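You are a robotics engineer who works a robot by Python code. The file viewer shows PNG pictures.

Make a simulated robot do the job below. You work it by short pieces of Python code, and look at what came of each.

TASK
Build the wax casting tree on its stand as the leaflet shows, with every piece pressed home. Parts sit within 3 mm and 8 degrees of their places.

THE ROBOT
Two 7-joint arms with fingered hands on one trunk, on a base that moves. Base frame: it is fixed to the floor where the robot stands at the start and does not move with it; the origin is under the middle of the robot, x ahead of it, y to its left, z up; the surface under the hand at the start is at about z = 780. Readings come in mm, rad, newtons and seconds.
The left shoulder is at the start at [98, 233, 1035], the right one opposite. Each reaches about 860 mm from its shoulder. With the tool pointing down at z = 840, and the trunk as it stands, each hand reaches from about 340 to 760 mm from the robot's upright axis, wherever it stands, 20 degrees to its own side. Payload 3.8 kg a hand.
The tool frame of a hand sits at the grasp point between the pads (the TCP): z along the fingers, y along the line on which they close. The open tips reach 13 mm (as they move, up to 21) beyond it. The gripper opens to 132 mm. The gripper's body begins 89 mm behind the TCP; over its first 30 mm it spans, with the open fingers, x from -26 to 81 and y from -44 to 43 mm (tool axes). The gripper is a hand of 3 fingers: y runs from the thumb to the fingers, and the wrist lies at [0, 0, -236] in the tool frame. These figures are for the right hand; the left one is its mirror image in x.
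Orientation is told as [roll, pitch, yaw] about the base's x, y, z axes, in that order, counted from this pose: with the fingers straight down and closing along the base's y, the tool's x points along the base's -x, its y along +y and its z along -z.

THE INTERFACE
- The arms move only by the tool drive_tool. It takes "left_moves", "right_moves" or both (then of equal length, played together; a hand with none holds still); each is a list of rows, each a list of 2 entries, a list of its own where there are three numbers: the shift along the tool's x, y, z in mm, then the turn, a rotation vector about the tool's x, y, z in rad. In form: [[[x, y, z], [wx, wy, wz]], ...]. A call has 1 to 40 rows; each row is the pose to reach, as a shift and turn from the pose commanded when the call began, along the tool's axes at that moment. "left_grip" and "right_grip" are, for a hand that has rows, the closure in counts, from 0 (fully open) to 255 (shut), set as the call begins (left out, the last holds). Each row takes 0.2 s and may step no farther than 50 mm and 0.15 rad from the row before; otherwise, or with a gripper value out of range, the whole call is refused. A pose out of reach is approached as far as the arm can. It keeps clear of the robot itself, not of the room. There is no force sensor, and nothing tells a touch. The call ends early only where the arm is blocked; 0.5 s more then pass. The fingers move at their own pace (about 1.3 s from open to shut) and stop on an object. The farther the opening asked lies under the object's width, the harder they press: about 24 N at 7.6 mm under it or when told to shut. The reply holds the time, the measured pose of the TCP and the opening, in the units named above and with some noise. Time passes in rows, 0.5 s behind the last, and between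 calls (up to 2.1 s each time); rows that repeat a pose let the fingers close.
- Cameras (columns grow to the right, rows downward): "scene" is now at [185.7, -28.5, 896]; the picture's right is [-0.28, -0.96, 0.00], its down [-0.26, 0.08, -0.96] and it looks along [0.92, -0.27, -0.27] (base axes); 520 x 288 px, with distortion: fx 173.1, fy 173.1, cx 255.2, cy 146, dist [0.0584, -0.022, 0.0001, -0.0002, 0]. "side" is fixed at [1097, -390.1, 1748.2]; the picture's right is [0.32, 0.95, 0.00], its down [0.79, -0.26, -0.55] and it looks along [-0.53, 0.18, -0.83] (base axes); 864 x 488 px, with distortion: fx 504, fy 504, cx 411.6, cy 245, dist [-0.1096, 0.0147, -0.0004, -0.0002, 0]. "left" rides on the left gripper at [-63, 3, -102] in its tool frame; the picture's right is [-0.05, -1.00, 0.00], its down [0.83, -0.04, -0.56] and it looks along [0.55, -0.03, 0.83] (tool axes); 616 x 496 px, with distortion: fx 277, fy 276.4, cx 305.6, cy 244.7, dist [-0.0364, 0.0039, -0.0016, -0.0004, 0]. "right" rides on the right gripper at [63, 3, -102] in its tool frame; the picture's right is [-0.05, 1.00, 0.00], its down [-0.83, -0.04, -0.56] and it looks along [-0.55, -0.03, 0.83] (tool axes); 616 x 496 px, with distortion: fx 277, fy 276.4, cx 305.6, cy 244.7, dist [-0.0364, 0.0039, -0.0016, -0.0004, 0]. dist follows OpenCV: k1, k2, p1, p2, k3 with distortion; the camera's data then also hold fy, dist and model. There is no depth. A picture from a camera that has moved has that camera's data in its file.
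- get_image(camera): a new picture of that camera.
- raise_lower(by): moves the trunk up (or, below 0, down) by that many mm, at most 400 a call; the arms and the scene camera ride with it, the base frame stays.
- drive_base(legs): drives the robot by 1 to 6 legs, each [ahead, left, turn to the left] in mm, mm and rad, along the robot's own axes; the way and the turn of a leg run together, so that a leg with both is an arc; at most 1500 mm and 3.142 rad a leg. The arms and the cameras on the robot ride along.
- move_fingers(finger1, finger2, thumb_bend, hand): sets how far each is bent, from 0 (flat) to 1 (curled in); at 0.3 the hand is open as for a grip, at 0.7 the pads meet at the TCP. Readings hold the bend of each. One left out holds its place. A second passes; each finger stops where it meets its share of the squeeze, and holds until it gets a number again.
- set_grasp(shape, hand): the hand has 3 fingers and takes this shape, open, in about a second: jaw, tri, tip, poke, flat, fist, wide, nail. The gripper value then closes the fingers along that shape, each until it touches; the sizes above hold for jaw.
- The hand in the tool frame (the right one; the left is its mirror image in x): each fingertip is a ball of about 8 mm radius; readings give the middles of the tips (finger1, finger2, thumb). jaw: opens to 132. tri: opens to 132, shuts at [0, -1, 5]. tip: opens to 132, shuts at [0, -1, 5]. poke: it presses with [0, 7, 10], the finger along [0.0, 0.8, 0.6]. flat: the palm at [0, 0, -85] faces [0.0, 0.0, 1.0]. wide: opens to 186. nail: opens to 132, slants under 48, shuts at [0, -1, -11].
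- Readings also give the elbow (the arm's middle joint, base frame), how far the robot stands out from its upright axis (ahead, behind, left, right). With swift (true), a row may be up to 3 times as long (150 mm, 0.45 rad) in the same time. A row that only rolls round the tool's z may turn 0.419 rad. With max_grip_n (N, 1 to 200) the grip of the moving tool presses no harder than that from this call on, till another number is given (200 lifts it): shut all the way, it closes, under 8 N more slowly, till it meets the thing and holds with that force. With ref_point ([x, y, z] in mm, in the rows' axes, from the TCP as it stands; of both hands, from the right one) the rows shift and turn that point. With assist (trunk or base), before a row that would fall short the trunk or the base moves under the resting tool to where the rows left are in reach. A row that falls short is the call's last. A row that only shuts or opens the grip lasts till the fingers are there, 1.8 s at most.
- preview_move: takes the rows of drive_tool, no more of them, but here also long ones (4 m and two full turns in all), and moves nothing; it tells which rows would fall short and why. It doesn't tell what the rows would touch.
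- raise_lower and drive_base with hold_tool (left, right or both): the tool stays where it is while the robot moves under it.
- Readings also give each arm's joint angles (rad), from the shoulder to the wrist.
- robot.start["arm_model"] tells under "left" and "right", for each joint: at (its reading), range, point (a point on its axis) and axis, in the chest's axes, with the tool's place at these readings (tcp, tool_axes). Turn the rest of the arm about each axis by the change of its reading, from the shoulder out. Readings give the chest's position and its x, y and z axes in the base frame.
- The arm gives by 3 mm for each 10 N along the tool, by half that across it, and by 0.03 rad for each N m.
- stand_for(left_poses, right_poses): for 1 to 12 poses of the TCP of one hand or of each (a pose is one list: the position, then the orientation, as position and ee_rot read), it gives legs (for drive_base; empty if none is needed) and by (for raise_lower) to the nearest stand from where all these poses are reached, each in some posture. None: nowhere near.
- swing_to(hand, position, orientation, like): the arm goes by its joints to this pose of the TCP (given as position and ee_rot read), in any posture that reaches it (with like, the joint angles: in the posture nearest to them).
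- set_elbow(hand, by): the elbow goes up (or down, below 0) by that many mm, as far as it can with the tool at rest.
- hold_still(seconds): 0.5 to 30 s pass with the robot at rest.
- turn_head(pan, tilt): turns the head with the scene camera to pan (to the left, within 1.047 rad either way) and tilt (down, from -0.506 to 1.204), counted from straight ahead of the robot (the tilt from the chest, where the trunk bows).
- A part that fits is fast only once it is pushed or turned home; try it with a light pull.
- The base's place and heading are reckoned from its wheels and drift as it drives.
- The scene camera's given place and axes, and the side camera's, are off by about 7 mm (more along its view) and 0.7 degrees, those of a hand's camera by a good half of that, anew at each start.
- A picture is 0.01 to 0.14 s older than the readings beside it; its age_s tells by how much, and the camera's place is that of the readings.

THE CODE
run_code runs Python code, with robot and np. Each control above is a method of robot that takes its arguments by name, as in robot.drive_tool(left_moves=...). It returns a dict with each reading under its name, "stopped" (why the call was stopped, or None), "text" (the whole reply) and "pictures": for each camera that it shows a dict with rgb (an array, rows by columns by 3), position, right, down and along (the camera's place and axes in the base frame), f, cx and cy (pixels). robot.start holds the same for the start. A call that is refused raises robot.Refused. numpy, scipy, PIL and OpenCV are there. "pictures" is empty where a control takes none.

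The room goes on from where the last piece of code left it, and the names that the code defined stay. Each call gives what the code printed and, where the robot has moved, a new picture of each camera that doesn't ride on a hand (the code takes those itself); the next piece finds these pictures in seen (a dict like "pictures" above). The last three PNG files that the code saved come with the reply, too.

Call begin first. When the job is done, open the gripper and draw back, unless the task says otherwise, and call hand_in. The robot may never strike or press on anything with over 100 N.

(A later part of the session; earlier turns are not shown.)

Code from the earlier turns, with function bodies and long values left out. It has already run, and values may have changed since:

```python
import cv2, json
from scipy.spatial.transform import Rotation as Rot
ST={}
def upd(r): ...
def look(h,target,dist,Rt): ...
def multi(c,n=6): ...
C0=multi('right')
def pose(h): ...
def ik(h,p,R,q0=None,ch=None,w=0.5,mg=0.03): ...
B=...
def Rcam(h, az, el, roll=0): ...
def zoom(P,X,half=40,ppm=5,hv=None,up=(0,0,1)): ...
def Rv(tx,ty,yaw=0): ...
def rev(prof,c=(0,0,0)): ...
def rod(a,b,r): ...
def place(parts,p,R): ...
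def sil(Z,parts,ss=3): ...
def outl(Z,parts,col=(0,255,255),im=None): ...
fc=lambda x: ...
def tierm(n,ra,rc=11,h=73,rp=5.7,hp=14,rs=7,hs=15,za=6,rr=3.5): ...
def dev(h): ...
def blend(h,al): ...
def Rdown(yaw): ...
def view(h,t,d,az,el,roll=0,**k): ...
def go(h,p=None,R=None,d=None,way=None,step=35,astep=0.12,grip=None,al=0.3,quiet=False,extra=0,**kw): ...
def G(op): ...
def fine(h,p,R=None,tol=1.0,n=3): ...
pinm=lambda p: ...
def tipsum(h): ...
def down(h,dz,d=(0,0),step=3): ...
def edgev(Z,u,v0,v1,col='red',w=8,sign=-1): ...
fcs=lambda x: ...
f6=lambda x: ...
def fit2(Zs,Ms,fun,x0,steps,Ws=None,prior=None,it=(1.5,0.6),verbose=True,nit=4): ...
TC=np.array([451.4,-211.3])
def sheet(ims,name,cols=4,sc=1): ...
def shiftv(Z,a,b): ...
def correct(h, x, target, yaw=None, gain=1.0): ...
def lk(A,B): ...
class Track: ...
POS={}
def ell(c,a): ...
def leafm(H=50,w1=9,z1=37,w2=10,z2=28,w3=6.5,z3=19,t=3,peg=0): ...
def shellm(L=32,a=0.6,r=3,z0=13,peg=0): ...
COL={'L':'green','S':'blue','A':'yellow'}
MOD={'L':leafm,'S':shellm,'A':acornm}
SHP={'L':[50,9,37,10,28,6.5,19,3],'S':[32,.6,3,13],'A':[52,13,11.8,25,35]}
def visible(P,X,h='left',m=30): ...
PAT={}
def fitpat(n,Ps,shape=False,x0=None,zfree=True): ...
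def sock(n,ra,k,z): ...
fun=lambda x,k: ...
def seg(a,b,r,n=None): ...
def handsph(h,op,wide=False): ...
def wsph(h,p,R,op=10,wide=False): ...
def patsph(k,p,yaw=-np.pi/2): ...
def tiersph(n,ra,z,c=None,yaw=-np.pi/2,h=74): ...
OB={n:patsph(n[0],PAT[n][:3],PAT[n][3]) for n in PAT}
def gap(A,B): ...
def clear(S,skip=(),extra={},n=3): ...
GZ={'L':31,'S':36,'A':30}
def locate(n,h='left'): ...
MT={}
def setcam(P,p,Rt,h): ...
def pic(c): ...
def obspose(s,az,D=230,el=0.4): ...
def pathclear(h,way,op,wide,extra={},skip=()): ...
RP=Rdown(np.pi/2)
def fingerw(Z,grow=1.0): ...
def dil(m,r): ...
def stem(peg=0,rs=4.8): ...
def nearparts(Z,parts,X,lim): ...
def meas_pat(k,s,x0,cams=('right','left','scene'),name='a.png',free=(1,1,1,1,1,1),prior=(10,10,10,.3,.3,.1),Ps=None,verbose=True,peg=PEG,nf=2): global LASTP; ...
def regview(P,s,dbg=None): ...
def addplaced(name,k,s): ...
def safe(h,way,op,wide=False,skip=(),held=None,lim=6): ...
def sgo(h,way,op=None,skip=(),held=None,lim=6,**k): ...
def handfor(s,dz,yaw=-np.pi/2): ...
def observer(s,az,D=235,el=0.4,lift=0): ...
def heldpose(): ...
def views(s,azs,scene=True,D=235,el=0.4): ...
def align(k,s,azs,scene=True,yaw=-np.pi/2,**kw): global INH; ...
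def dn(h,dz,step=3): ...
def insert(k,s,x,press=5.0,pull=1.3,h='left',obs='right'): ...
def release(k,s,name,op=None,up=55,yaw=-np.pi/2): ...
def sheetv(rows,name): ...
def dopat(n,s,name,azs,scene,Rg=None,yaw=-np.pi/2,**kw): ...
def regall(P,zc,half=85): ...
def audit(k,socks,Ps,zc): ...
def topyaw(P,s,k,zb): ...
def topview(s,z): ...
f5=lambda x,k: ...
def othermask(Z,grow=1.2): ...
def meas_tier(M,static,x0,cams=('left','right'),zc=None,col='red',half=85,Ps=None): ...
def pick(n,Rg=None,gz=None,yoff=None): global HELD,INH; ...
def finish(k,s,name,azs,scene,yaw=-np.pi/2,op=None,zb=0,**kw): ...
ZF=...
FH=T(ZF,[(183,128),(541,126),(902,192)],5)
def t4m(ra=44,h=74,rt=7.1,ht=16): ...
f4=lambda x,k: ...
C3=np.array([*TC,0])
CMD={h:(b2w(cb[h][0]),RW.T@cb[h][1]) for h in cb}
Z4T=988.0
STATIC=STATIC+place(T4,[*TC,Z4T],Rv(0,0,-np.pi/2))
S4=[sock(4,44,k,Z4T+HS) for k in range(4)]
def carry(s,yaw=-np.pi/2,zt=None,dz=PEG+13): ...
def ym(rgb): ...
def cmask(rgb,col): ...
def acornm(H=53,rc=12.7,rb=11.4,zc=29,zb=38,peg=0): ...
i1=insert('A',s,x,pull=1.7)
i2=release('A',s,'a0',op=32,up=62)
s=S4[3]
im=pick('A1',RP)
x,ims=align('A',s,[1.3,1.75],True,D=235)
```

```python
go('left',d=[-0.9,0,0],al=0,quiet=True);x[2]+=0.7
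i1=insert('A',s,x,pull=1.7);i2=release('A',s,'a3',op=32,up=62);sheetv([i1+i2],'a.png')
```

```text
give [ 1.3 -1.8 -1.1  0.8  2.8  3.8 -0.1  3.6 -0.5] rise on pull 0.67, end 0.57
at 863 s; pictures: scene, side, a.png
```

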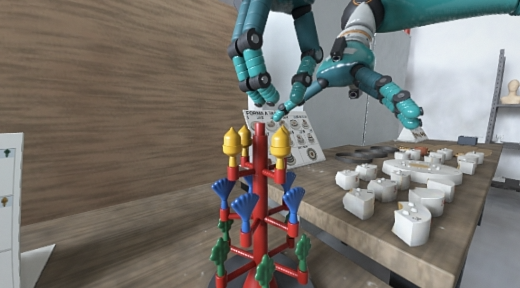

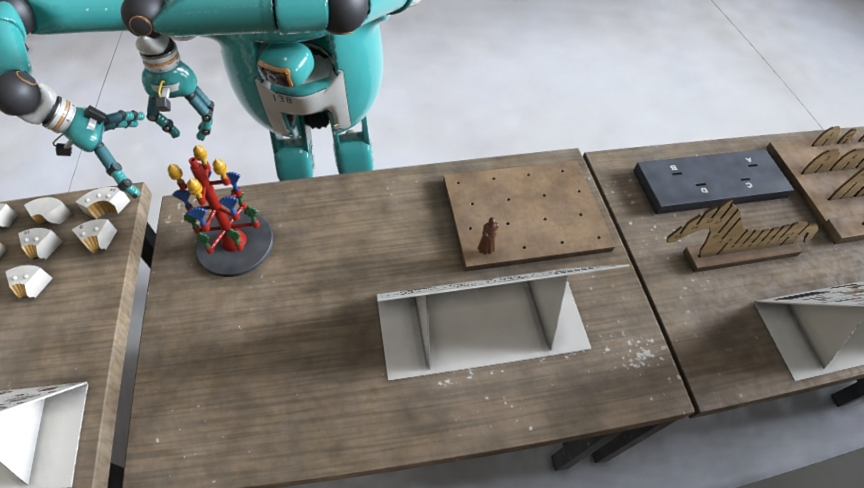

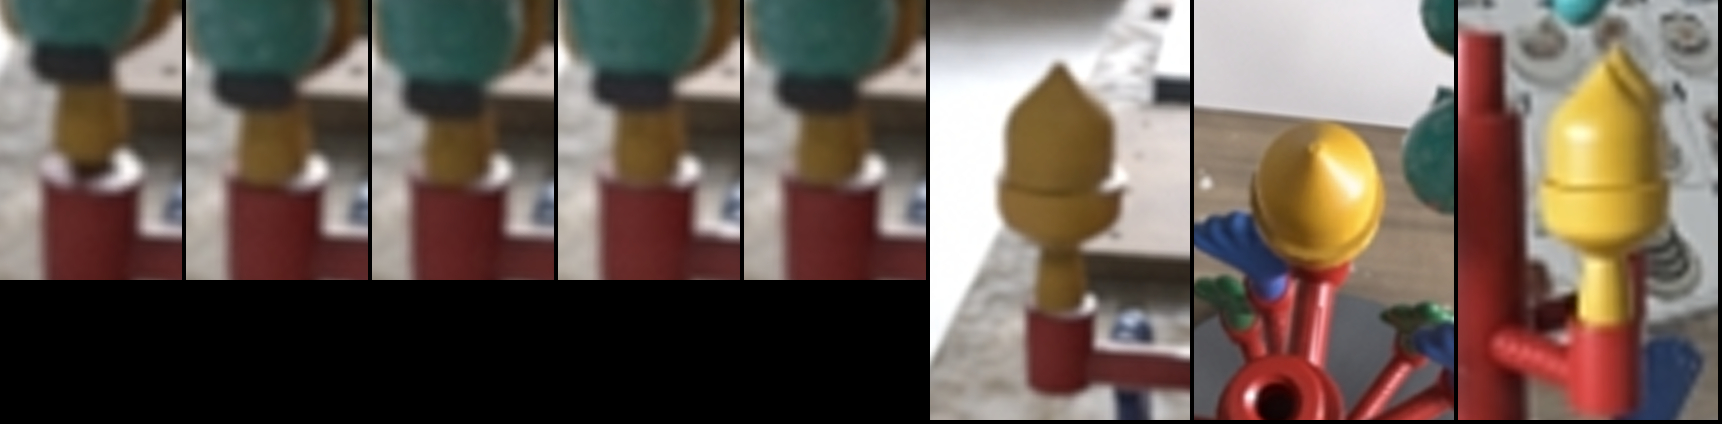

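```python
sgo('left',[(CMD['left'][0]+[0,0,12],CMD['left'][1]),([430,-60,1115],Rdown(0.3)),([450,150,1060],RP)],quiet=True,lim=4)
Fp=np.array([FH[0],FH[1],801.])
p=np.array([Fp[0],Fp[1],1100])-RP@MT['left'][0]
sgo('left',[(p,RP)],grip=G(125),op=125,extra=1);FT=multi('left',4)
FV=[]
for az,el,D in((-1.0,0.5,210),(-1.57,0.45,200),(-2.2,0.6,220)):
    Rt=Rcam('left',az,el);pl=look('left',Fp+[0,0,65],D,Rt);print(ik('left',pl,Rt)[1])
    if not FV:sgo('left',[([480,420,1010],Rt)],quiet=True)
    sgo('left',[(pl,Rt)],quiet=True,extra=1);FV.append(multi('left',2))
Zt=zoom(FT,Fp+[0,0,90],30,9,up=(1,0,0))
f=B['rgb'][::-1,::-1];lf=cv2.resize(f[int(546/2)-16:int(546/2)+16,int(589/2)-16:int(589/2)+16],(540,540),interpolation=cv2.INTER_CUBIC)
lf=np.clip((lf/255.)**0.6*300,0,255).astype(np.uint8)
f=C3['rgb'][::-1,::-1];l2=cv2.resize(f[364:404,410:438],(378,540),interpolation=cv2.INTER_CUBIC);l2=np.clip((l2/255.)**0.6*300,0,255).astype(np.uint8)
ZF=[zoom(P,Fp+[0,0,65],35,4.5,hv=72) for P in FV]
sheetv([[Zt['rgb'],lf,l2]],'a.png');sheet([z['rgb'] for z in ZF],'b.png')
```

```text
l cmd [564.9 294.8 993.8] dev [-2.9  2.  -0.4] [-0. -0. -0.] open 124.9 q [ 1.82  1.34 -1.56  1.65 -1.31  1.44  0.66]
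0.002410226719235299
0.004297570431775002
0.020823002841101404
Traceback (most recent call last):
  File "code99", line 12, in <module>
    f=B['rgb'][::-1,::-1];lf=cv2.resize(f[int(546/2)-16:int(546/2)+16,int(589/2)-16:int(589/2)+16],(540,540),interpolation=cv2.INTER_CUBIC)
      ~^^^^^^^
IndexError: only integers, slices (`:`), ellipsis (`...`), numpy.newaxis (`None`) and integer or boolean arrays are valid indices
at 876 s; pictures: scene, side
```

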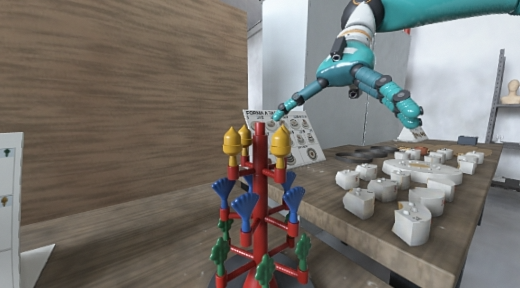

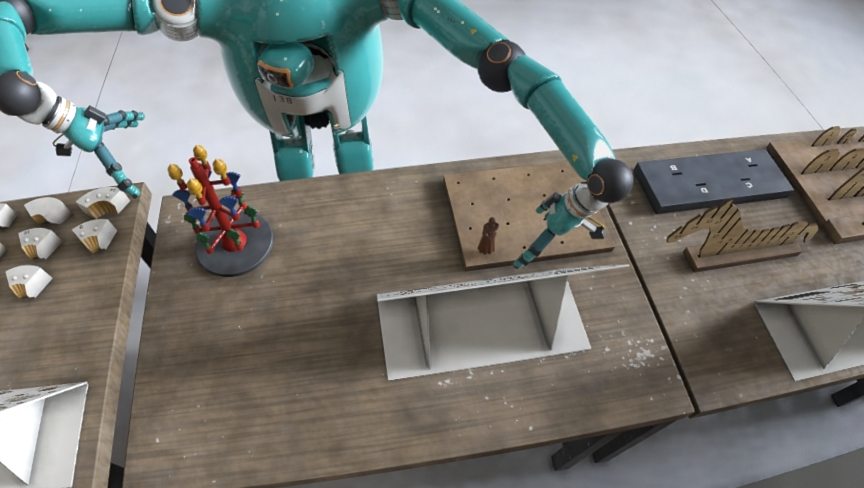

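```python
def boost(a): return np.clip((a/255.)**0.6*300,0,255).astype(np.uint8)
f=C0['rgb'][::-1,::-1];lf=boost(cv2.resize(f[365-16:365+16,301-16:301+16],(540,540),interpolation=cv2.INTER_CUBIC))
l2=boost(cv2.resize(f[310:350,42:70],(378,540),interpolation=cv2.INTER_CUBIC))
ZF=[zoom(P,Fp+[0,0,65],35,4.5,hv=72) for P in FV]
sheetv([[Zt['rgb'],lf,l2]],'a.png');sheet([z['rgb'] for z in ZF],'b.png')
```

```text
at 876 s; pictures: a.png, b.png
```

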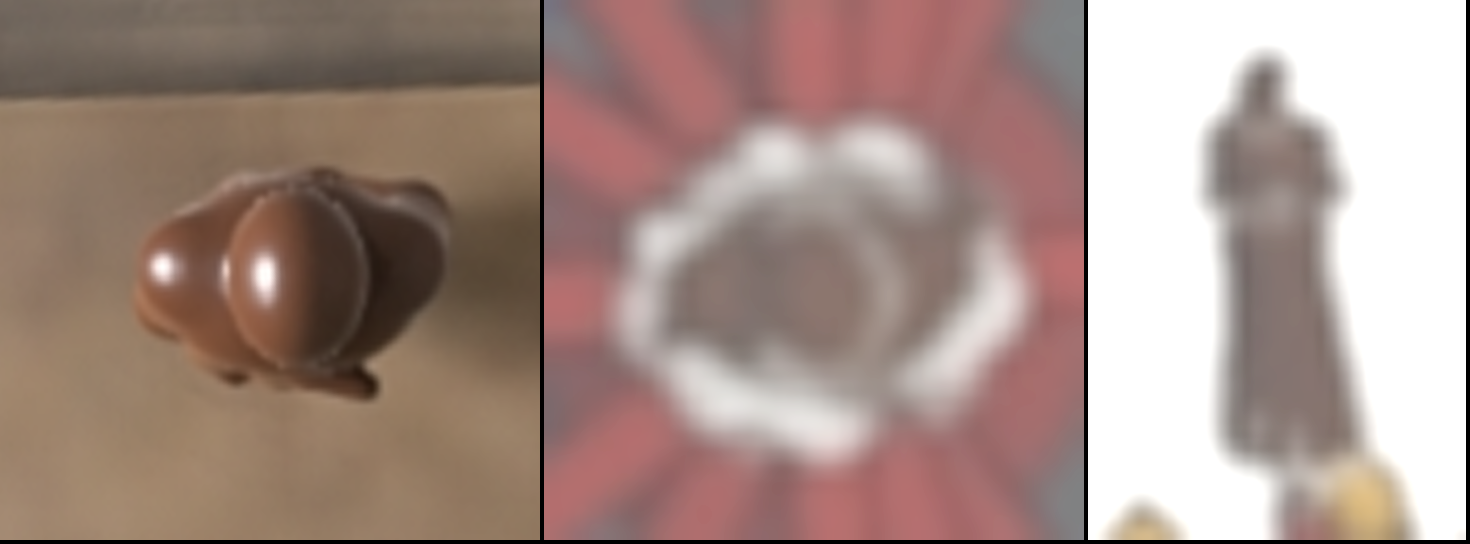

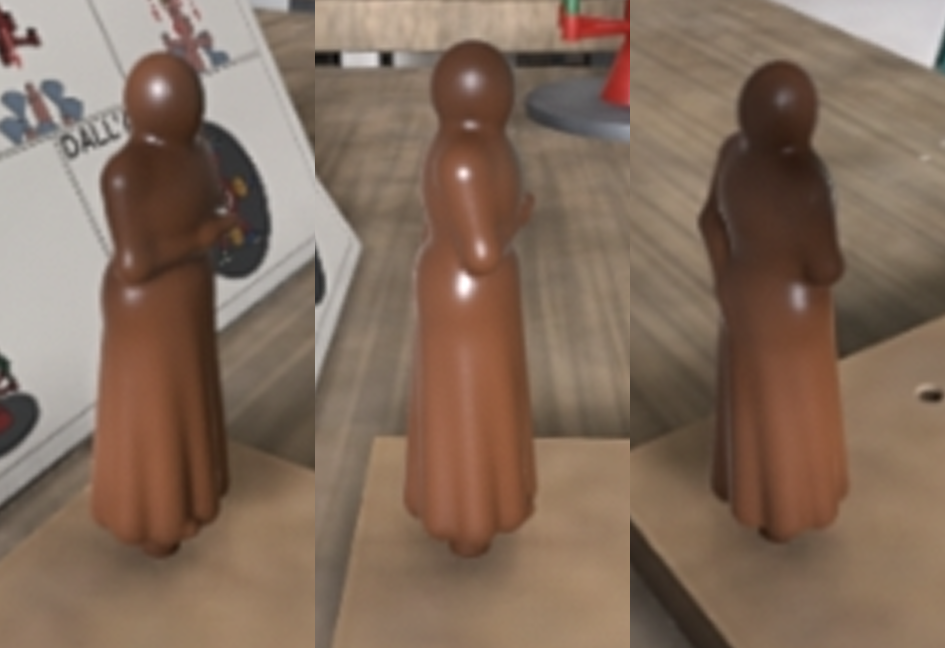

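```python
def erev(prof):
    t=np.linspace(0,2*np.pi,25);E=lambda a,b,z:np.c_[a*np.cos(t),b*np.sin(t),z+0*t]
    return [np.r_[E(*p),E(*q)] for p,q in zip(prof[:-1],prof[1:])]
def figm(a0=17,b0=14.5,z0=14,a1=13.3,b1=11.3,zh=117,peg=0):
    P=rev([(5,0,4,z0)]+([(2.4,-peg,3.1,-peg+.8),(3.1,-peg+.8,3.1,0)] if peg else []))+erev([(a0-1.5,b0-1.5,z0),(a0,b0,z0+3),(a1,b1,70),(11,9,79),(12.5,10,95),(11,7,105),(4,4,109)])+[ell((0,-.5,zh),(7,8.3,10))]
    return P+[np.r_[ell((s*13,0,101),(4,4.5,4.5)),ell((s*15,s*4,81),(3.3,3.3,3.3))] for s in(-1,1)]
_cm2=cmask
def cmask(rgb,col):
    if col!='brown':return _cm2(rgb,col)
    a=rgb.astype(np.float32);r,g,b=a[...,0],a[...,1],a[...,2];t=(r-g)/(r+g+10)
    return np.clip((t-0.12)/0.08,0,1)*np.clip(((g-b)/(g+b+10)+0.0)/0.05,0,1)
MOD['F']=figm;COL['F']='brown';SHP['F']=[17,14.5,14,13.3,11.3,117]
ZF=[zoom(P,Fp+[0,0,65],35,3,hv=72) for P in FV]
ff=lambda x,k:place(figm(*x[4:]),x[:3],Rv(0,0,x[3]))
xf=fit2(ZF,[cmask(z['rgb'],'brown') for z in ZF],ff,[*Fp,-1.55,*SHP['F']],[.3,.3,0,0,.3,.3,.4,.3,.3,.4],[dil(sil(z,ff(np.r_[Fp,-1.55,SHP['F']],0))>.5,15) for z in ZF],prior=[5,5,1,1,1,1,2,1,1,2])
sheet([outl(z,ff(xf,0)) for z in ZF]+[np.repeat((cmask(z['rgb'],'brown')*255).astype(np.uint8)[...,None],3,2) for z in ZF],'a.png',6,1.4)
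SHP['F']=list(xf[4:]);PAT['F']=xf[:4].copy();POS['F']=xf[:3]+[0,0,60]
SF=np.array([*TC,Z4T+74])
for lean in(0.4,0.6):
    Rg=Rot.from_euler('x',-lean).as_matrix()@Rdown(np.pi/2+.02);pp=xf[:3]+[0,0,62]-5*Rg[:,2]
    q,e=ik('left',pp,Rg);p2=SF+[0,0,62]-5*Rg[:,2];q2,e2=ik('left',p2,Rg,[2.3,.2,-1.4,1.1,-1.1,1.5,1.4]);q3,e3=ik('left',p2+[0,0,60],Rg,q2)
    print(lean,round(e),q.round(2),clear(wsph('left',pp,Rg,50),['F'],n=1),round(e2),round(e3),q3.round(2),clear(wsph('left',p2,Rg,50),n=1))
for az,el in((1.1,.1),(2.0,.1)):
    po,Rt=obspose(SF,az,230,el);print(az,po.round(),ik('right',po,Rt),clear(wsph('right',po,Rt,0,True),extra={'h':wsph('left',p2,Rg,20)},n=2))
```

```text
fit [560.204 357.79  801.     -1.55   18.126  16.021  14.482  11.427  10.611 113.502] cost 215.13
0.4 0 [ 1.54  1.4  -1.72  1.37 -0.85  1.06  0.03] [('leaflet', 39)] 0 0 [ 2.26  0.43 -1.25  1.31 -1.06  1.35  1.46] [('a3', 54)]
0.6 0 [ 1.43  1.38 -1.66  1.22 -0.6   1.14 -0.2 ] [('leaflet', 37)] 0 0 [ 2.15  0.55 -1.19  1.51 -1.12  1.15  1.51] [('a3', 52)]
1.1 [ 398. -307. 1082.] (array([ 0.086,  1.166,  0.684,  2.25 ,  1.992, -1.45 , -2.017]), np.float64(0.004632431541281176)) [('a0', 101), ('a3', 107)]
2.0 [ 494. -313. 1082.] (array([ 1.087,  1.226, -0.413,  1.342,  2.269, -1.94 , -2.972]), np.float64(0.004995899840255704)) [('a1', 106), ('a0', 106)]
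at 876 s; pictures: a.png
```

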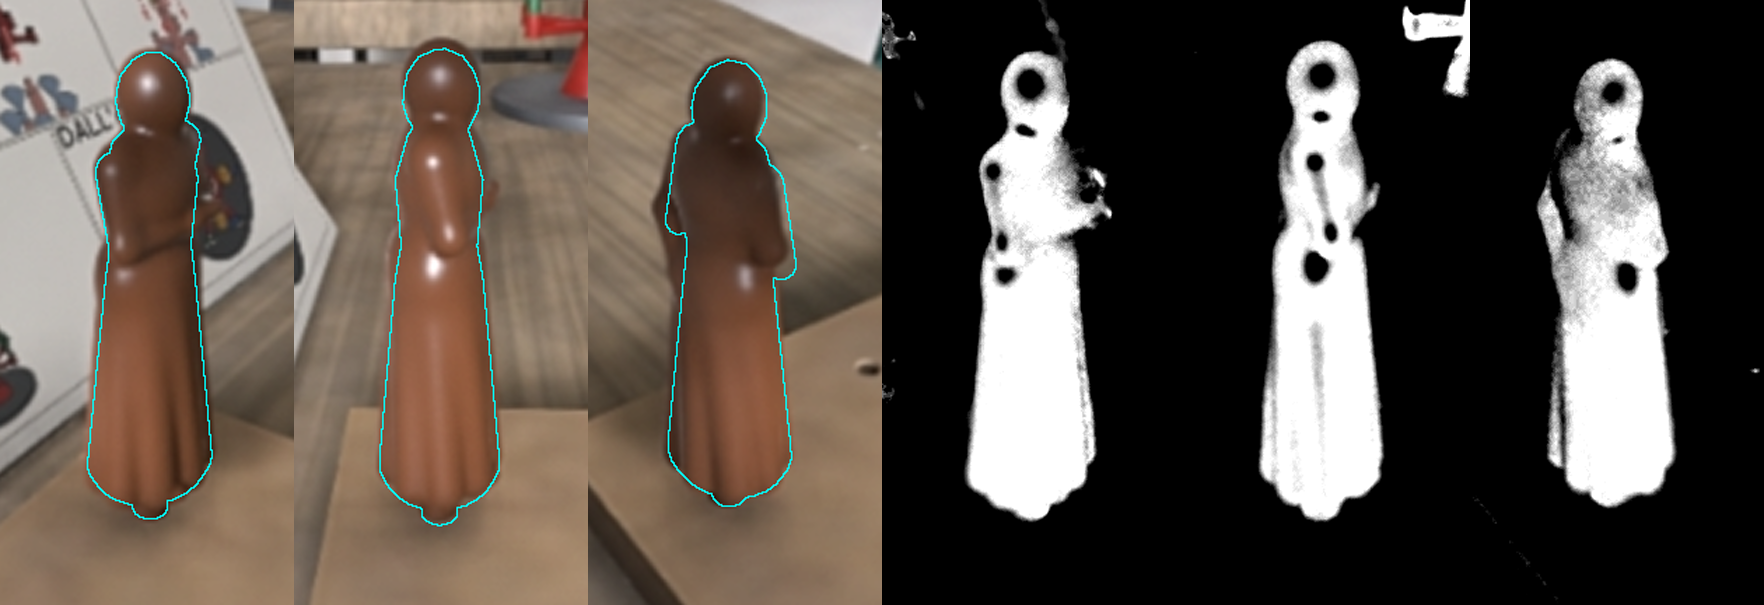

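```python
Rg=Rot.from_euler('x',-0.3).as_matrix()@Rdown(np.pi/2+.023);X=PAT['F'][:3].copy();OB['F']=patsph('F',X)
G0=X+[0,0,60]-5*Rg[:,2]-1.2*Rg[:,1]
sgo('left',[(CMD['left'][0]+[-20,20,60],CMD['left'][1]),([540,430,985],Rg),(G0*[1,1,0]+[0,0,975],Rg)],quiet=True,op=125)
go('left',grip=G(56),quiet=True)
go('left',G0+[0,0,40],Rg,step=15);go('left',G0,Rg,step=10);fine('left',G0,Rg)
def locF():
    P=multi('left',2);Z=zoom(P,X+[0,0,60],36,3.5,hv=60);fun=lambda x,k:place(figm(*SHP['F']),x[:3],Rv(0,0,x[3]))
    x=fit2([Z],[cmask(Z['rgb'],'brown')],fun,PAT['F'],[.3,.3,0,0],[fingerw(Z)],verbose=False);return x,outl(Z,fun(x,0))
x,im=locF();e=(x[:3]+[0,0,60]-5*Rg[:,2]-1.2*Rg[:,1]-pose('left')[0])*[1,1,0];print(x,e)
if 0.8<np.linalg.norm(e)<4:go('left',d=e*0.6,al=0)
go('left',grip=255,max_grip_n=20,al=0);print(ST['left_fingertips']);Pa=pic('left');pg,Rm=pose('left')
INH=(Rm.T@((x[:3]+X)/2-pg),Rm.T@Rv(0,0,-np.pi/2+0.023));S=np.r_[OB.pop('F'),[[*(X-[0,0,9]),3.5]]];HELD=np.c_[(S[:,:3]-pg)@Rm,S[:,3]]
for dz in(-4,-4,-4,-6):down('left',dz)
go('left',d=[0,0,25],step=10,al=0.4);Pb=pic('left')
sheet([im,Pa['rgb'],Pb['rgb']],'a.png')
```

```text
l cmd [561.4 359.3 905.8] dev [-1.4 -0.5  0.9] [-2. -0.  1.] open 56.5 q [ 1.66  1.43 -1.75  1.45 -0.97  1.12  0.18]
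l cmd [561.4 359.3 865.8] dev [-0.1 -0.9  0.4] [-3. -0.  1.] open 56.5 q [ 1.58  1.39 -1.75  1.42 -0.97  1.05  0.16]
 fine l [561.2 359.2 866.5] err [-0.2 -0.1  0.7] [0.006 0.302 1.596]
[559.631 357.392 801.     -1.55 ] [-0.39  -0.287 -0.   ]
l cmd [561.2 358.4 866.4] dev [-0.   0.8 -0.2] [-4. -1.  2.] open 17.6 q [ 1.59  1.39 -1.75  1.42 -0.97  1.05  0.16]
[[-12.1, 17.2, 5.0], [11.9, 18.3, 5.0], [-0.2, -17.5, 3.8]]
cmd z 870.4 meas [561.5 359.1 871. ] dev [0.3 0.8 0.6] rot [-4. -1.  2.] open 17.6 [ 17.2   5.   18.3   5.  -17.5   3.8]
cmd z 874.4 meas [561.8 358.3 874.8] dev [ 0.6 -0.1  0.4] rot [-4. -1.  2.] open 17.6 [ 17.2   5.   18.3   5.  -17.5   3.8]
cmd z 878.4 meas [561.3 358.7 878.1] dev [ 0.1  0.3 -0.3] rot [-4. -2.  2.] open 17.6 [ 17.2   5.   18.3   5.  -17.5   3.8]
cmd z 884.4 meas [563.9 358.7 883.9] dev [ 2.6  0.3 -0.5] rot [-4. -2.  2.] open 17.6 [ 17.2   5.   18.3   5.  -15.8   4. ]
l cmd [561.2 358.4 909.4] dev [-0.6  0.3  0.3] [1. 4. 4.] open 17.7 q [ 1.7   1.43 -1.78  1.45 -0.96  1.12  0.19]
at 891 s; pictures: scene, side, a.png
```

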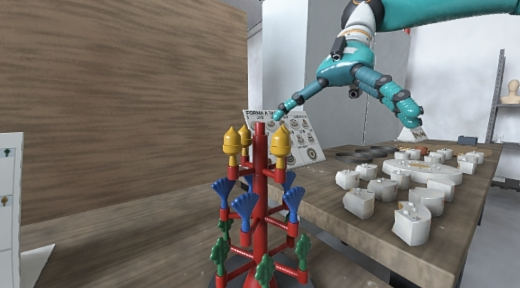

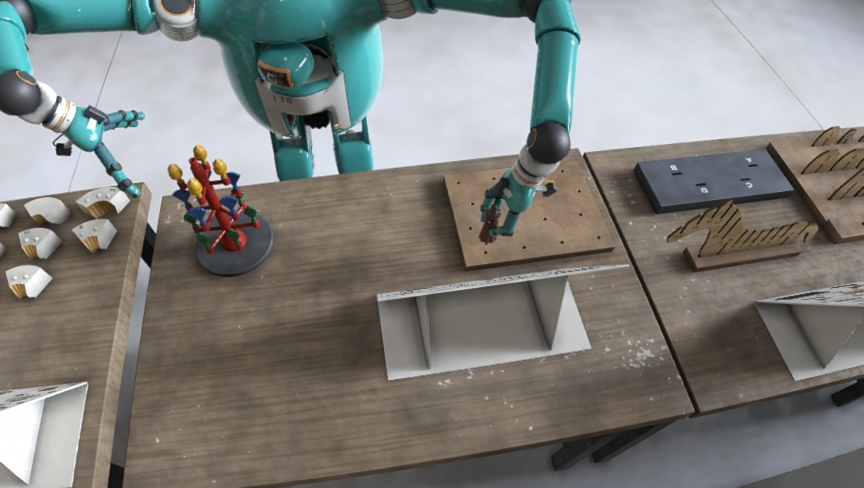

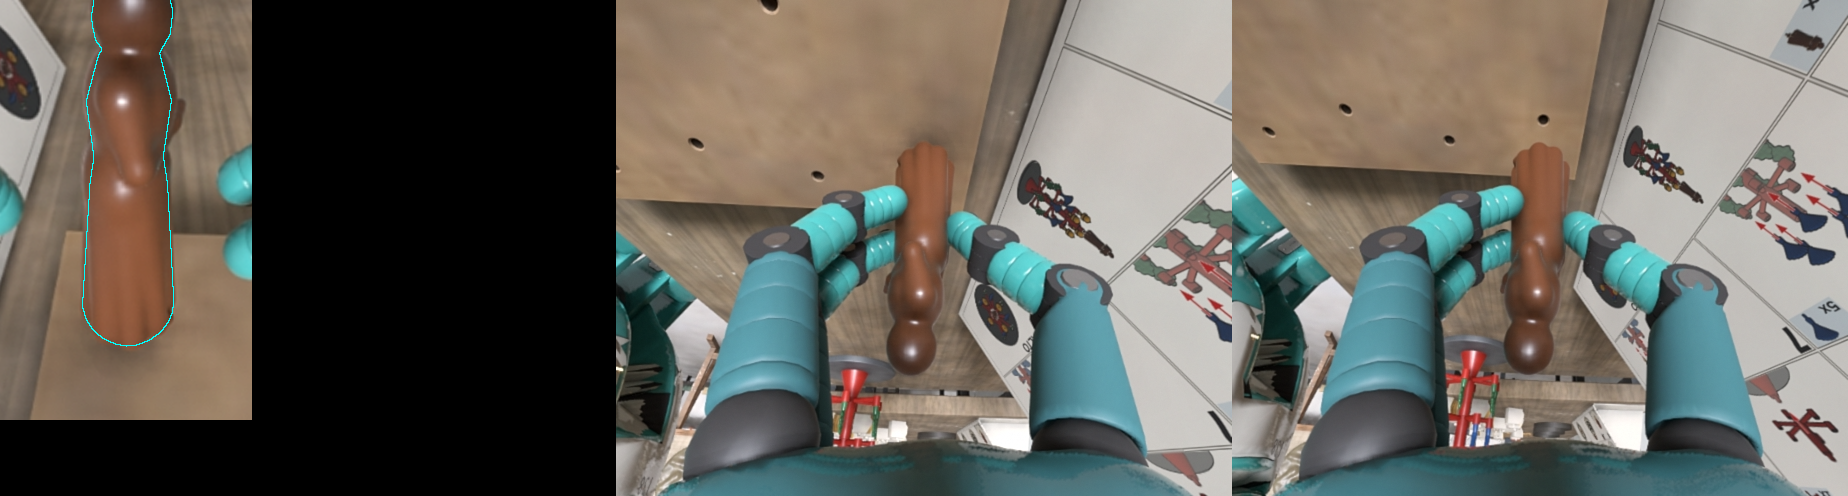

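```python
s=SF
sgo('right',[(CMD['right'][0]+[0,-20,50],CMD['right'][1])],quiet=True);observer(s+[0,0,10],1.25,D=235,el=0.2)
q,Rq=handfor(s,32);p,R=CMD['left']
sgo('left',[([540,350,960],R),([460,250,1060],R),([q[0],q[1]+200,q[2]+30],Rq),(q+[0,0,30],Rq),(q,Rq)],held=HELD,step=30);fine('left',q,Rq,tol=1.5,n=1)
upd(robot.turn_head(pan=-0.58,tilt=0.0))
Pa=views(s+[0,0,10],[1.25,1.9],True,D=235,el=0.2)
hp_=heldpose();mod=place(figm(*SHP['F'],peg=10.3),hp_[:3],Rv(*hp_[3:]))
Zs=[zoom(P,s+[0,0,55],35,5,hv=100) for P in Pa]
sheet([outl(z,mod+STATIC) for z in Zs],'a.png')
```

```text
l cmd [ 452.7 -209.7 1159.2] dev [ 0.7 -0.3 -0.8] [ 0. -4. -1.] open 17.2 q [ 2.37  0.39 -1.5   1.26 -0.88  1.27  1.34]
 fine l [ 453.5 -210.  1158.4] err [ 0.7 -0.3 -0.8] [0.003 0.302 1.571]
at 902 s; pictures: scene, side, a.png
```

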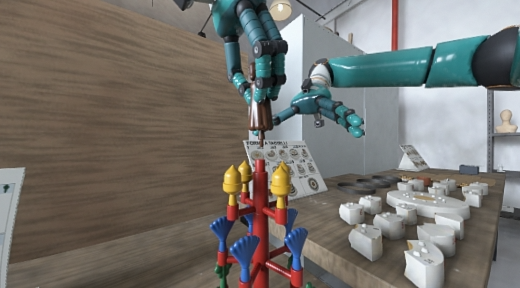

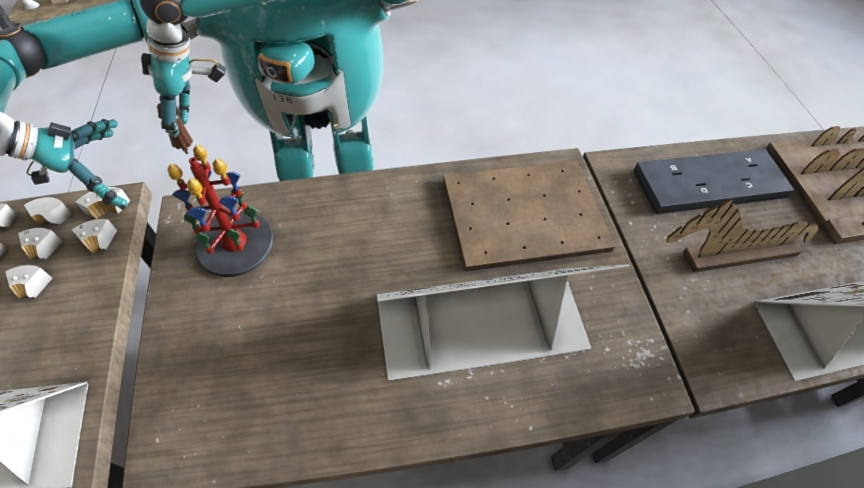

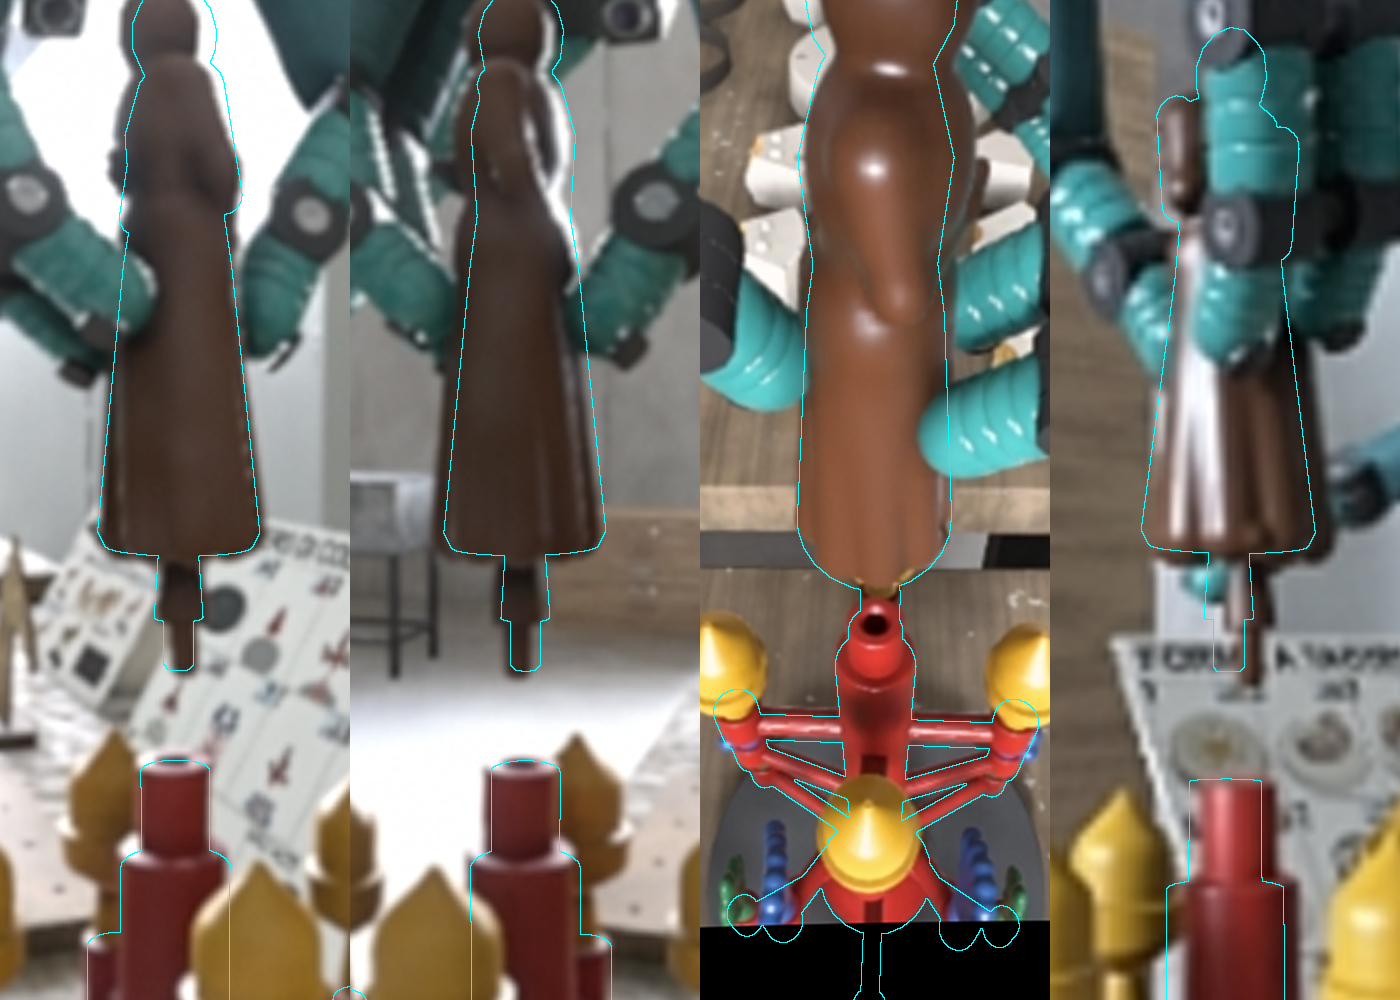

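```python
print(CMD['left'], pose('left'), s)
```

```text
(array([ 452.961, -209.818, 1158.96 ]), array([[ 0.001, -1.   , -0.005],
       [-0.955,  0.   , -0.297],
       [ 0.297,  0.006, -0.955]])) (array([ 452.809, -210.748, 1158.6  ]), array([[-0.   , -1.   , -0.003],
       [-0.955,  0.001, -0.297],
       [ 0.297,  0.003, -0.955]])) [ 451.4 -211.3 1062. ]
at 902 s; pictures: none, as the robot has not moved
```

```python
Pa=views(s+[0,0,10],[1.25,1.9],True,D=235,el=0.2)
def grid(Z,step=5):
    im=Z['rgb'].copy();h,w=im.shape[:2];ppm=Z['ppm']
    cv2.line(im,(w//2,0),(w//2,h),(0,255,0),1)
    for k in range(-20,21):
        x=int(w/2+k*step*ppm);y=int(h/2+k*step*ppm)
        cv2.line(im,(x,h//2-4),(x,h//2+4),(0,255,255),1);cv2.line(im,(w//2-4,y),(w//2+4,y),(0,255,255),1)
    return im
Zs=[zoom(P,s+[0,0,15],22,9,hv=35) for P in Pa]
for Z in Zs:print(Z['right'].round(2),Z['along'].round(2),Z['position'].round())
sheet([grid(Z) for Z in Zs],'a.png')
Zs=[zoom(P,s+[0,0,70],50,4,hv=100) for P in Pa]
sheet([grid(Z,10) for Z in Zs],'b.png')
```

```text
[ 0.95  0.31 -0.  ] [-0.31  0.92 -0.23] [ 526. -437. 1134.]
[ 0.95 -0.33  0.  ] [ 0.32  0.92 -0.24] [ 374. -436. 1136.]
[-1.   -0.03  0.  ] [ 0.02 -0.51 -0.86] [ 448. -117. 1238.]
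[-0.56 -0.83  0.  ] [ 0.83 -0.56 -0.01] [ 242.  -69. 1080.]
at 904 s; pictures: scene, side, a.png, b.png
```

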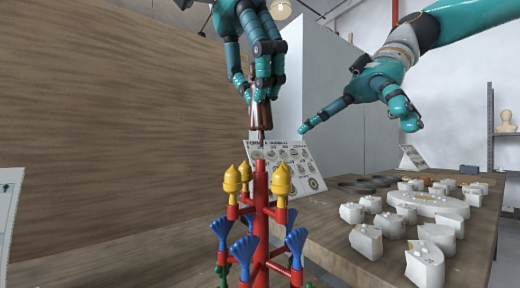

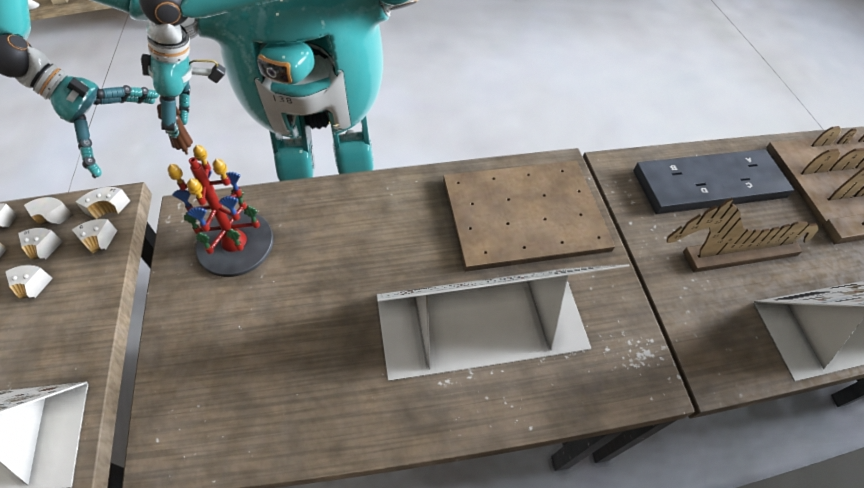

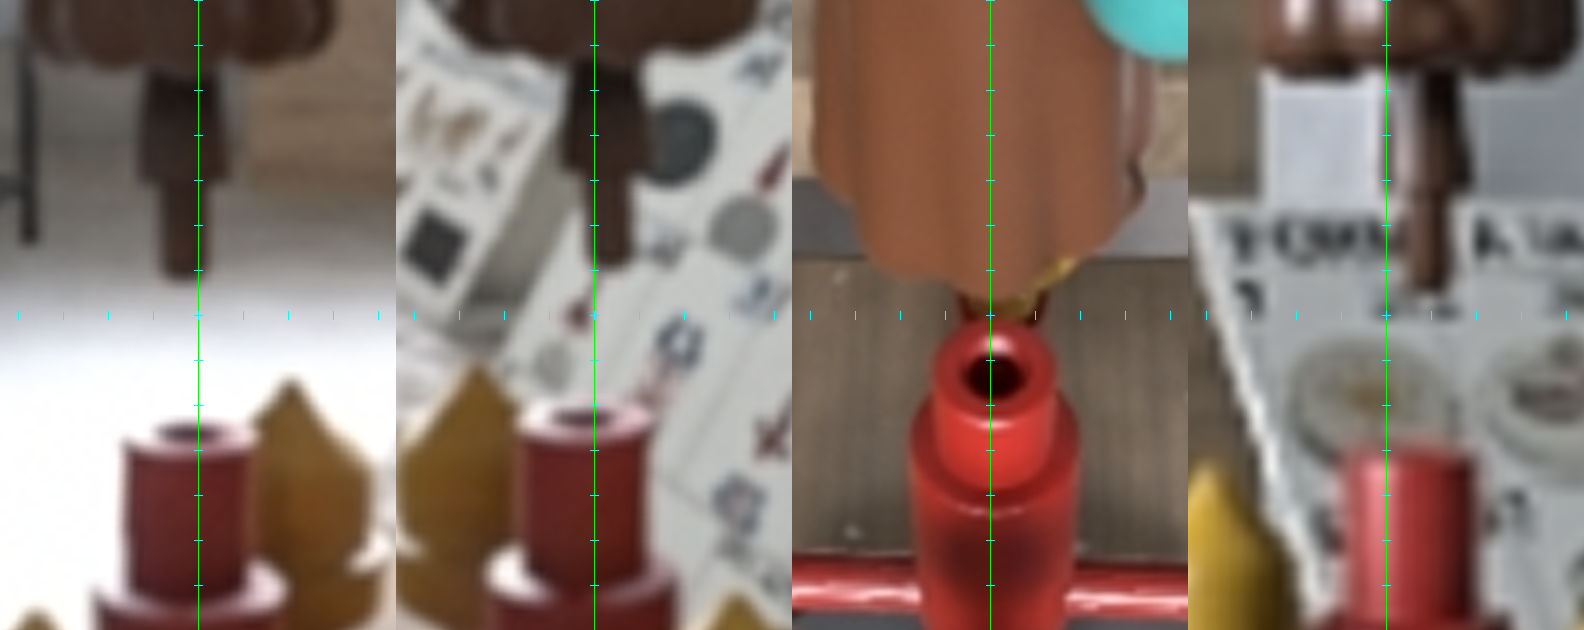

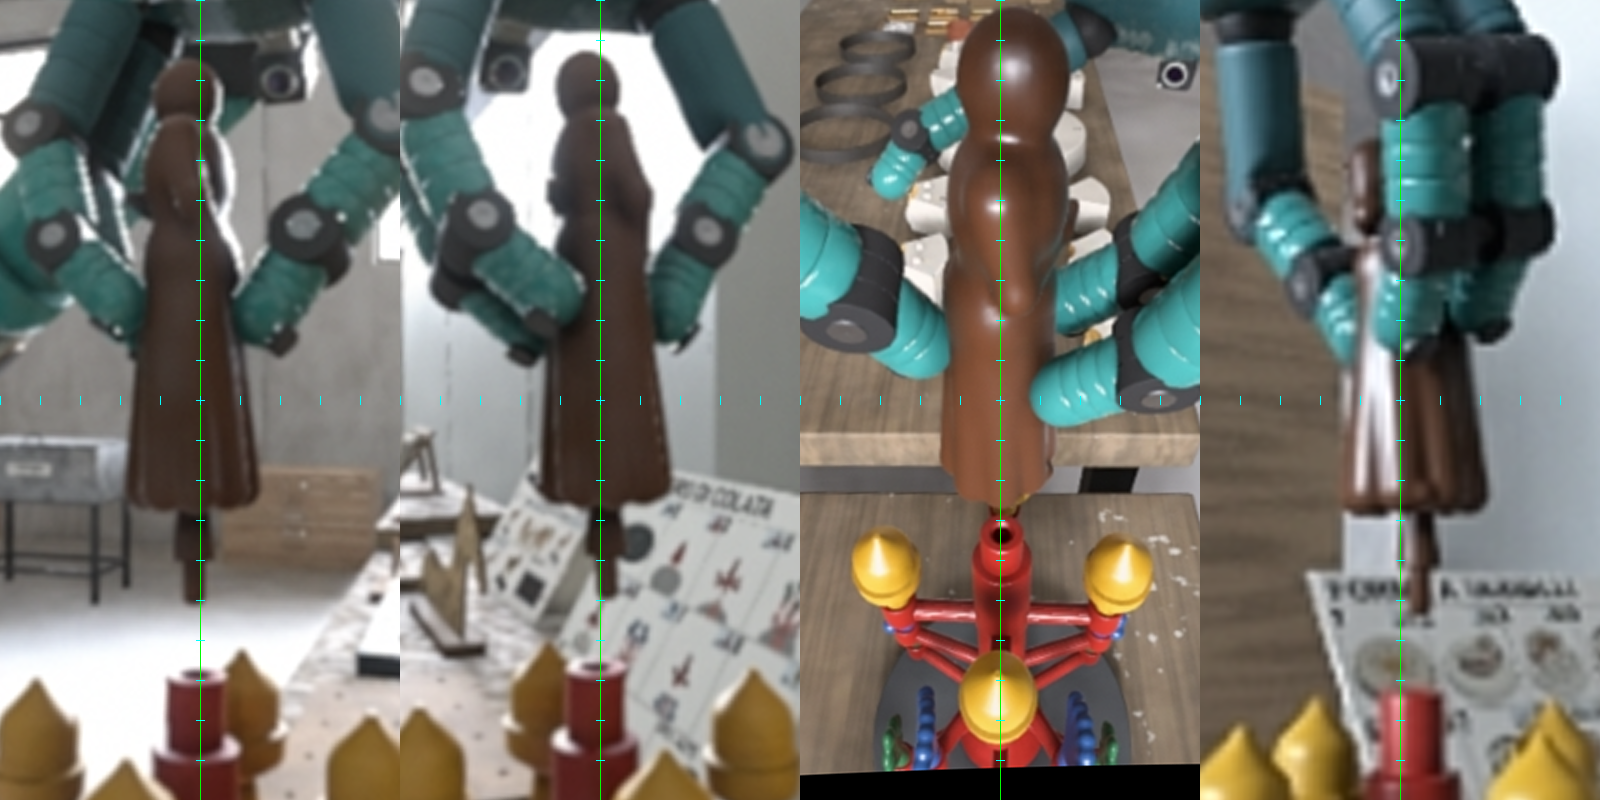

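```python
yw=heldpose()[5];print(heldpose().round(3))
x=np.r_[s+[0.7,-3.0,28.5],-0.015,0.04,yw]
correct('left',x,s+[0,0,18])
print(dev('left'))
Pa=views(s+[0,0,10],[1.25,1.9],True,D=235,el=0.2)
Zs=[zoom(P,s+[0,0,10],22,9,hv=30) for P in Pa]
for Z in Zs:print(Z['right'].round(2),Z['along'].round(2),Z['position'].round())
sheet([grid(Z) for Z in Zs],'a.png')
Zs=[zoom(P,s+[0,0,60],50,4,hv=100) for P in Pa]
sheet([grid(Z,10) for Z in Zs],'b.png')
```

```text
[ 452.044 -212.015 1091.098   -0.002   -0.      -1.572]
l cmd [ 453.2 -209.5 1148.5] dev [ 0.3 -1.3 -1.1] [ 1. -0. -1.] open 16.9 q [ 2.4   0.36 -1.54  1.23 -0.84  1.3   1.32]
(array([ 0.266, -1.259, -1.136]), array([ 0.001, -0.   , -0.001]))
[ 0.94 -0.33  0.  ] [ 0.32  0.91 -0.26] [ 374. -435. 1137.]
[ 0.95  0.32 -0.  ] [-0.3   0.92 -0.25] [ 526. -435. 1134.]
[-1.   -0.01  0.  ] [ 0.01 -0.49 -0.87] [ 450. -121. 1233.]
[-0.56 -0.83  0.  ] [ 0.83 -0.56 -0.03] [ 242.  -69. 1079.]
at 906 s; pictures: scene, side, a.png, b.png
```

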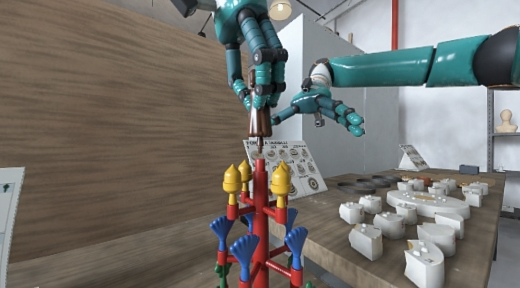

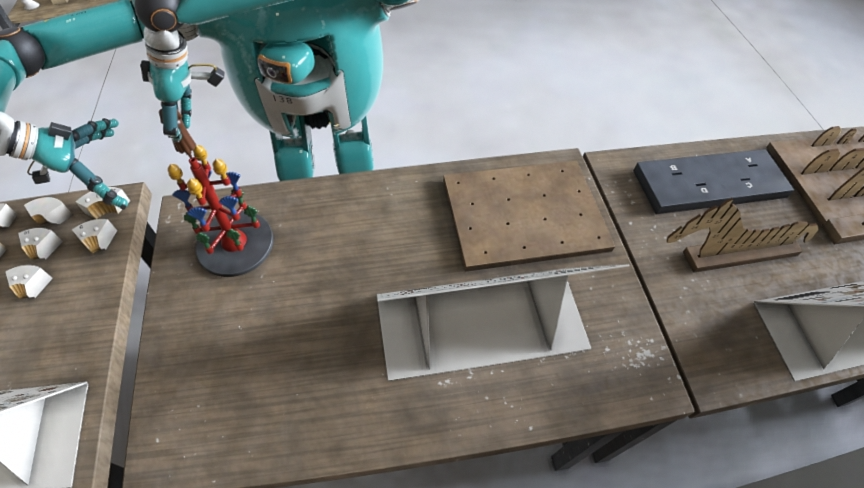

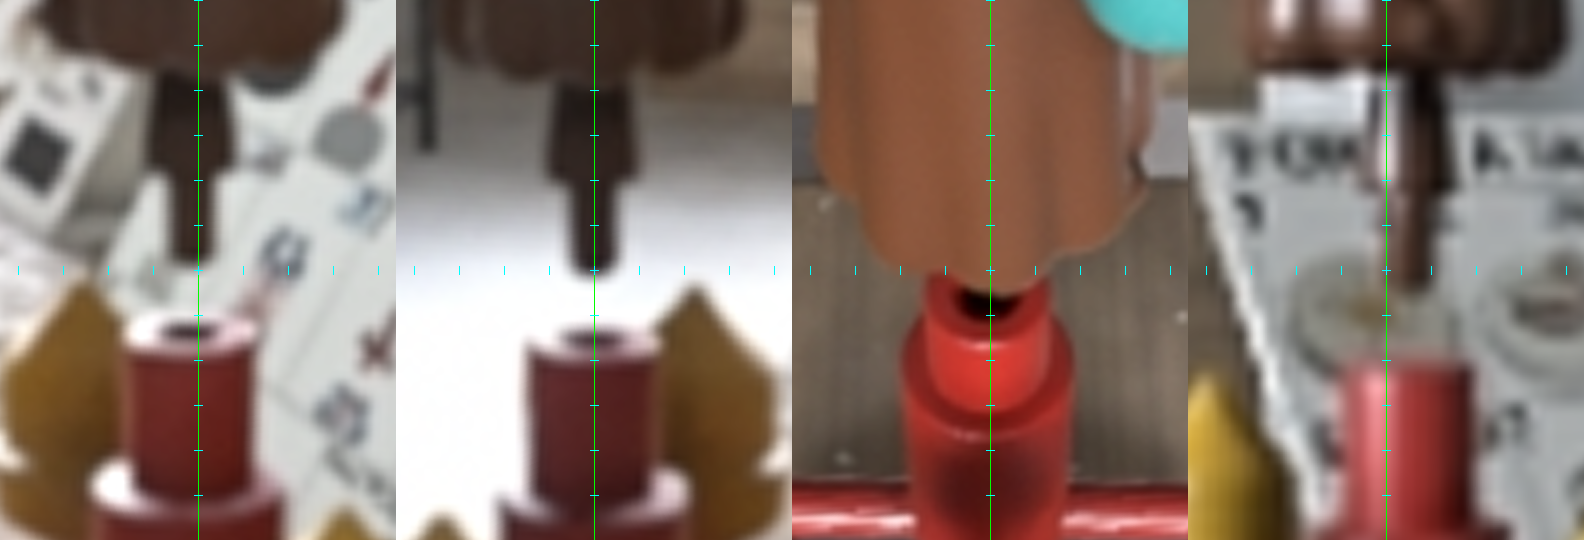

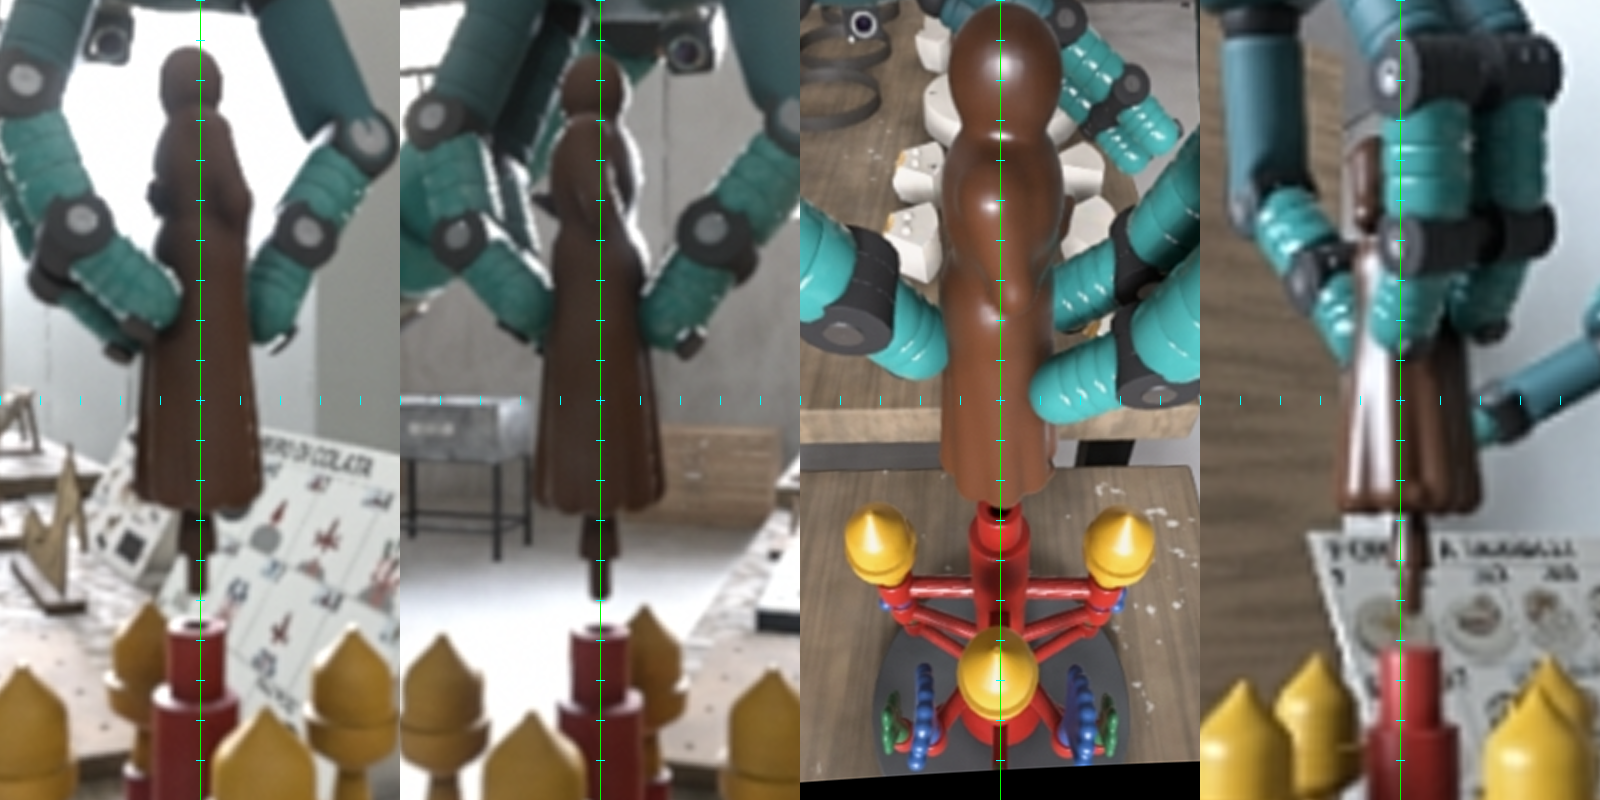

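```python
z0=CMD['left'][0][2]
for dz in (4,3,2.5,2.5):
    down('left',dz)
    if dev('left')[0][2]>2.0: print('blocked?');break
Pa=[multi('right',2),multi('left',2),multi('scene',2)]
Zs=[zoom(P,s+[0,0,10],22,9,hv=30) for P in Pa]
sheet([grid(Z) for Z in Zs],'a.png')
```

```text
cmd z 1144.5 meas [ 453.2 -210.  1142.2] dev [-0.1 -0.5 -2.3] rot [ 1. -0. -1.] open 16.9 [ 17.2   5.   18.3   5.  -17.4   4.3]
cmd z 1141.5 meas [ 453.2 -211.1 1140. ] dev [-0.1 -1.6 -1.5] rot [ 2.  1. -1.] open 16.9 [ 17.2   5.   18.3   5.  -17.4   4.3]
cmd z 1139.0 meas [ 452.8 -209.1 1137.2] dev [-0.5  0.3 -1.8] rot [ 2.  1. -1.] open 16.9 [ 17.2   5.   18.3   5.  -17.4   4.3]
cmd z 1136.5 meas [ 453.7 -210.3 1134.8] dev [ 0.5 -0.8 -1.7] rot [ 2.  1. -1.] open 16.2 [ 16.    5.1  17.8   4.9 -17.4   4.3]
at 909 s; pictures: scene, side, a.png
```

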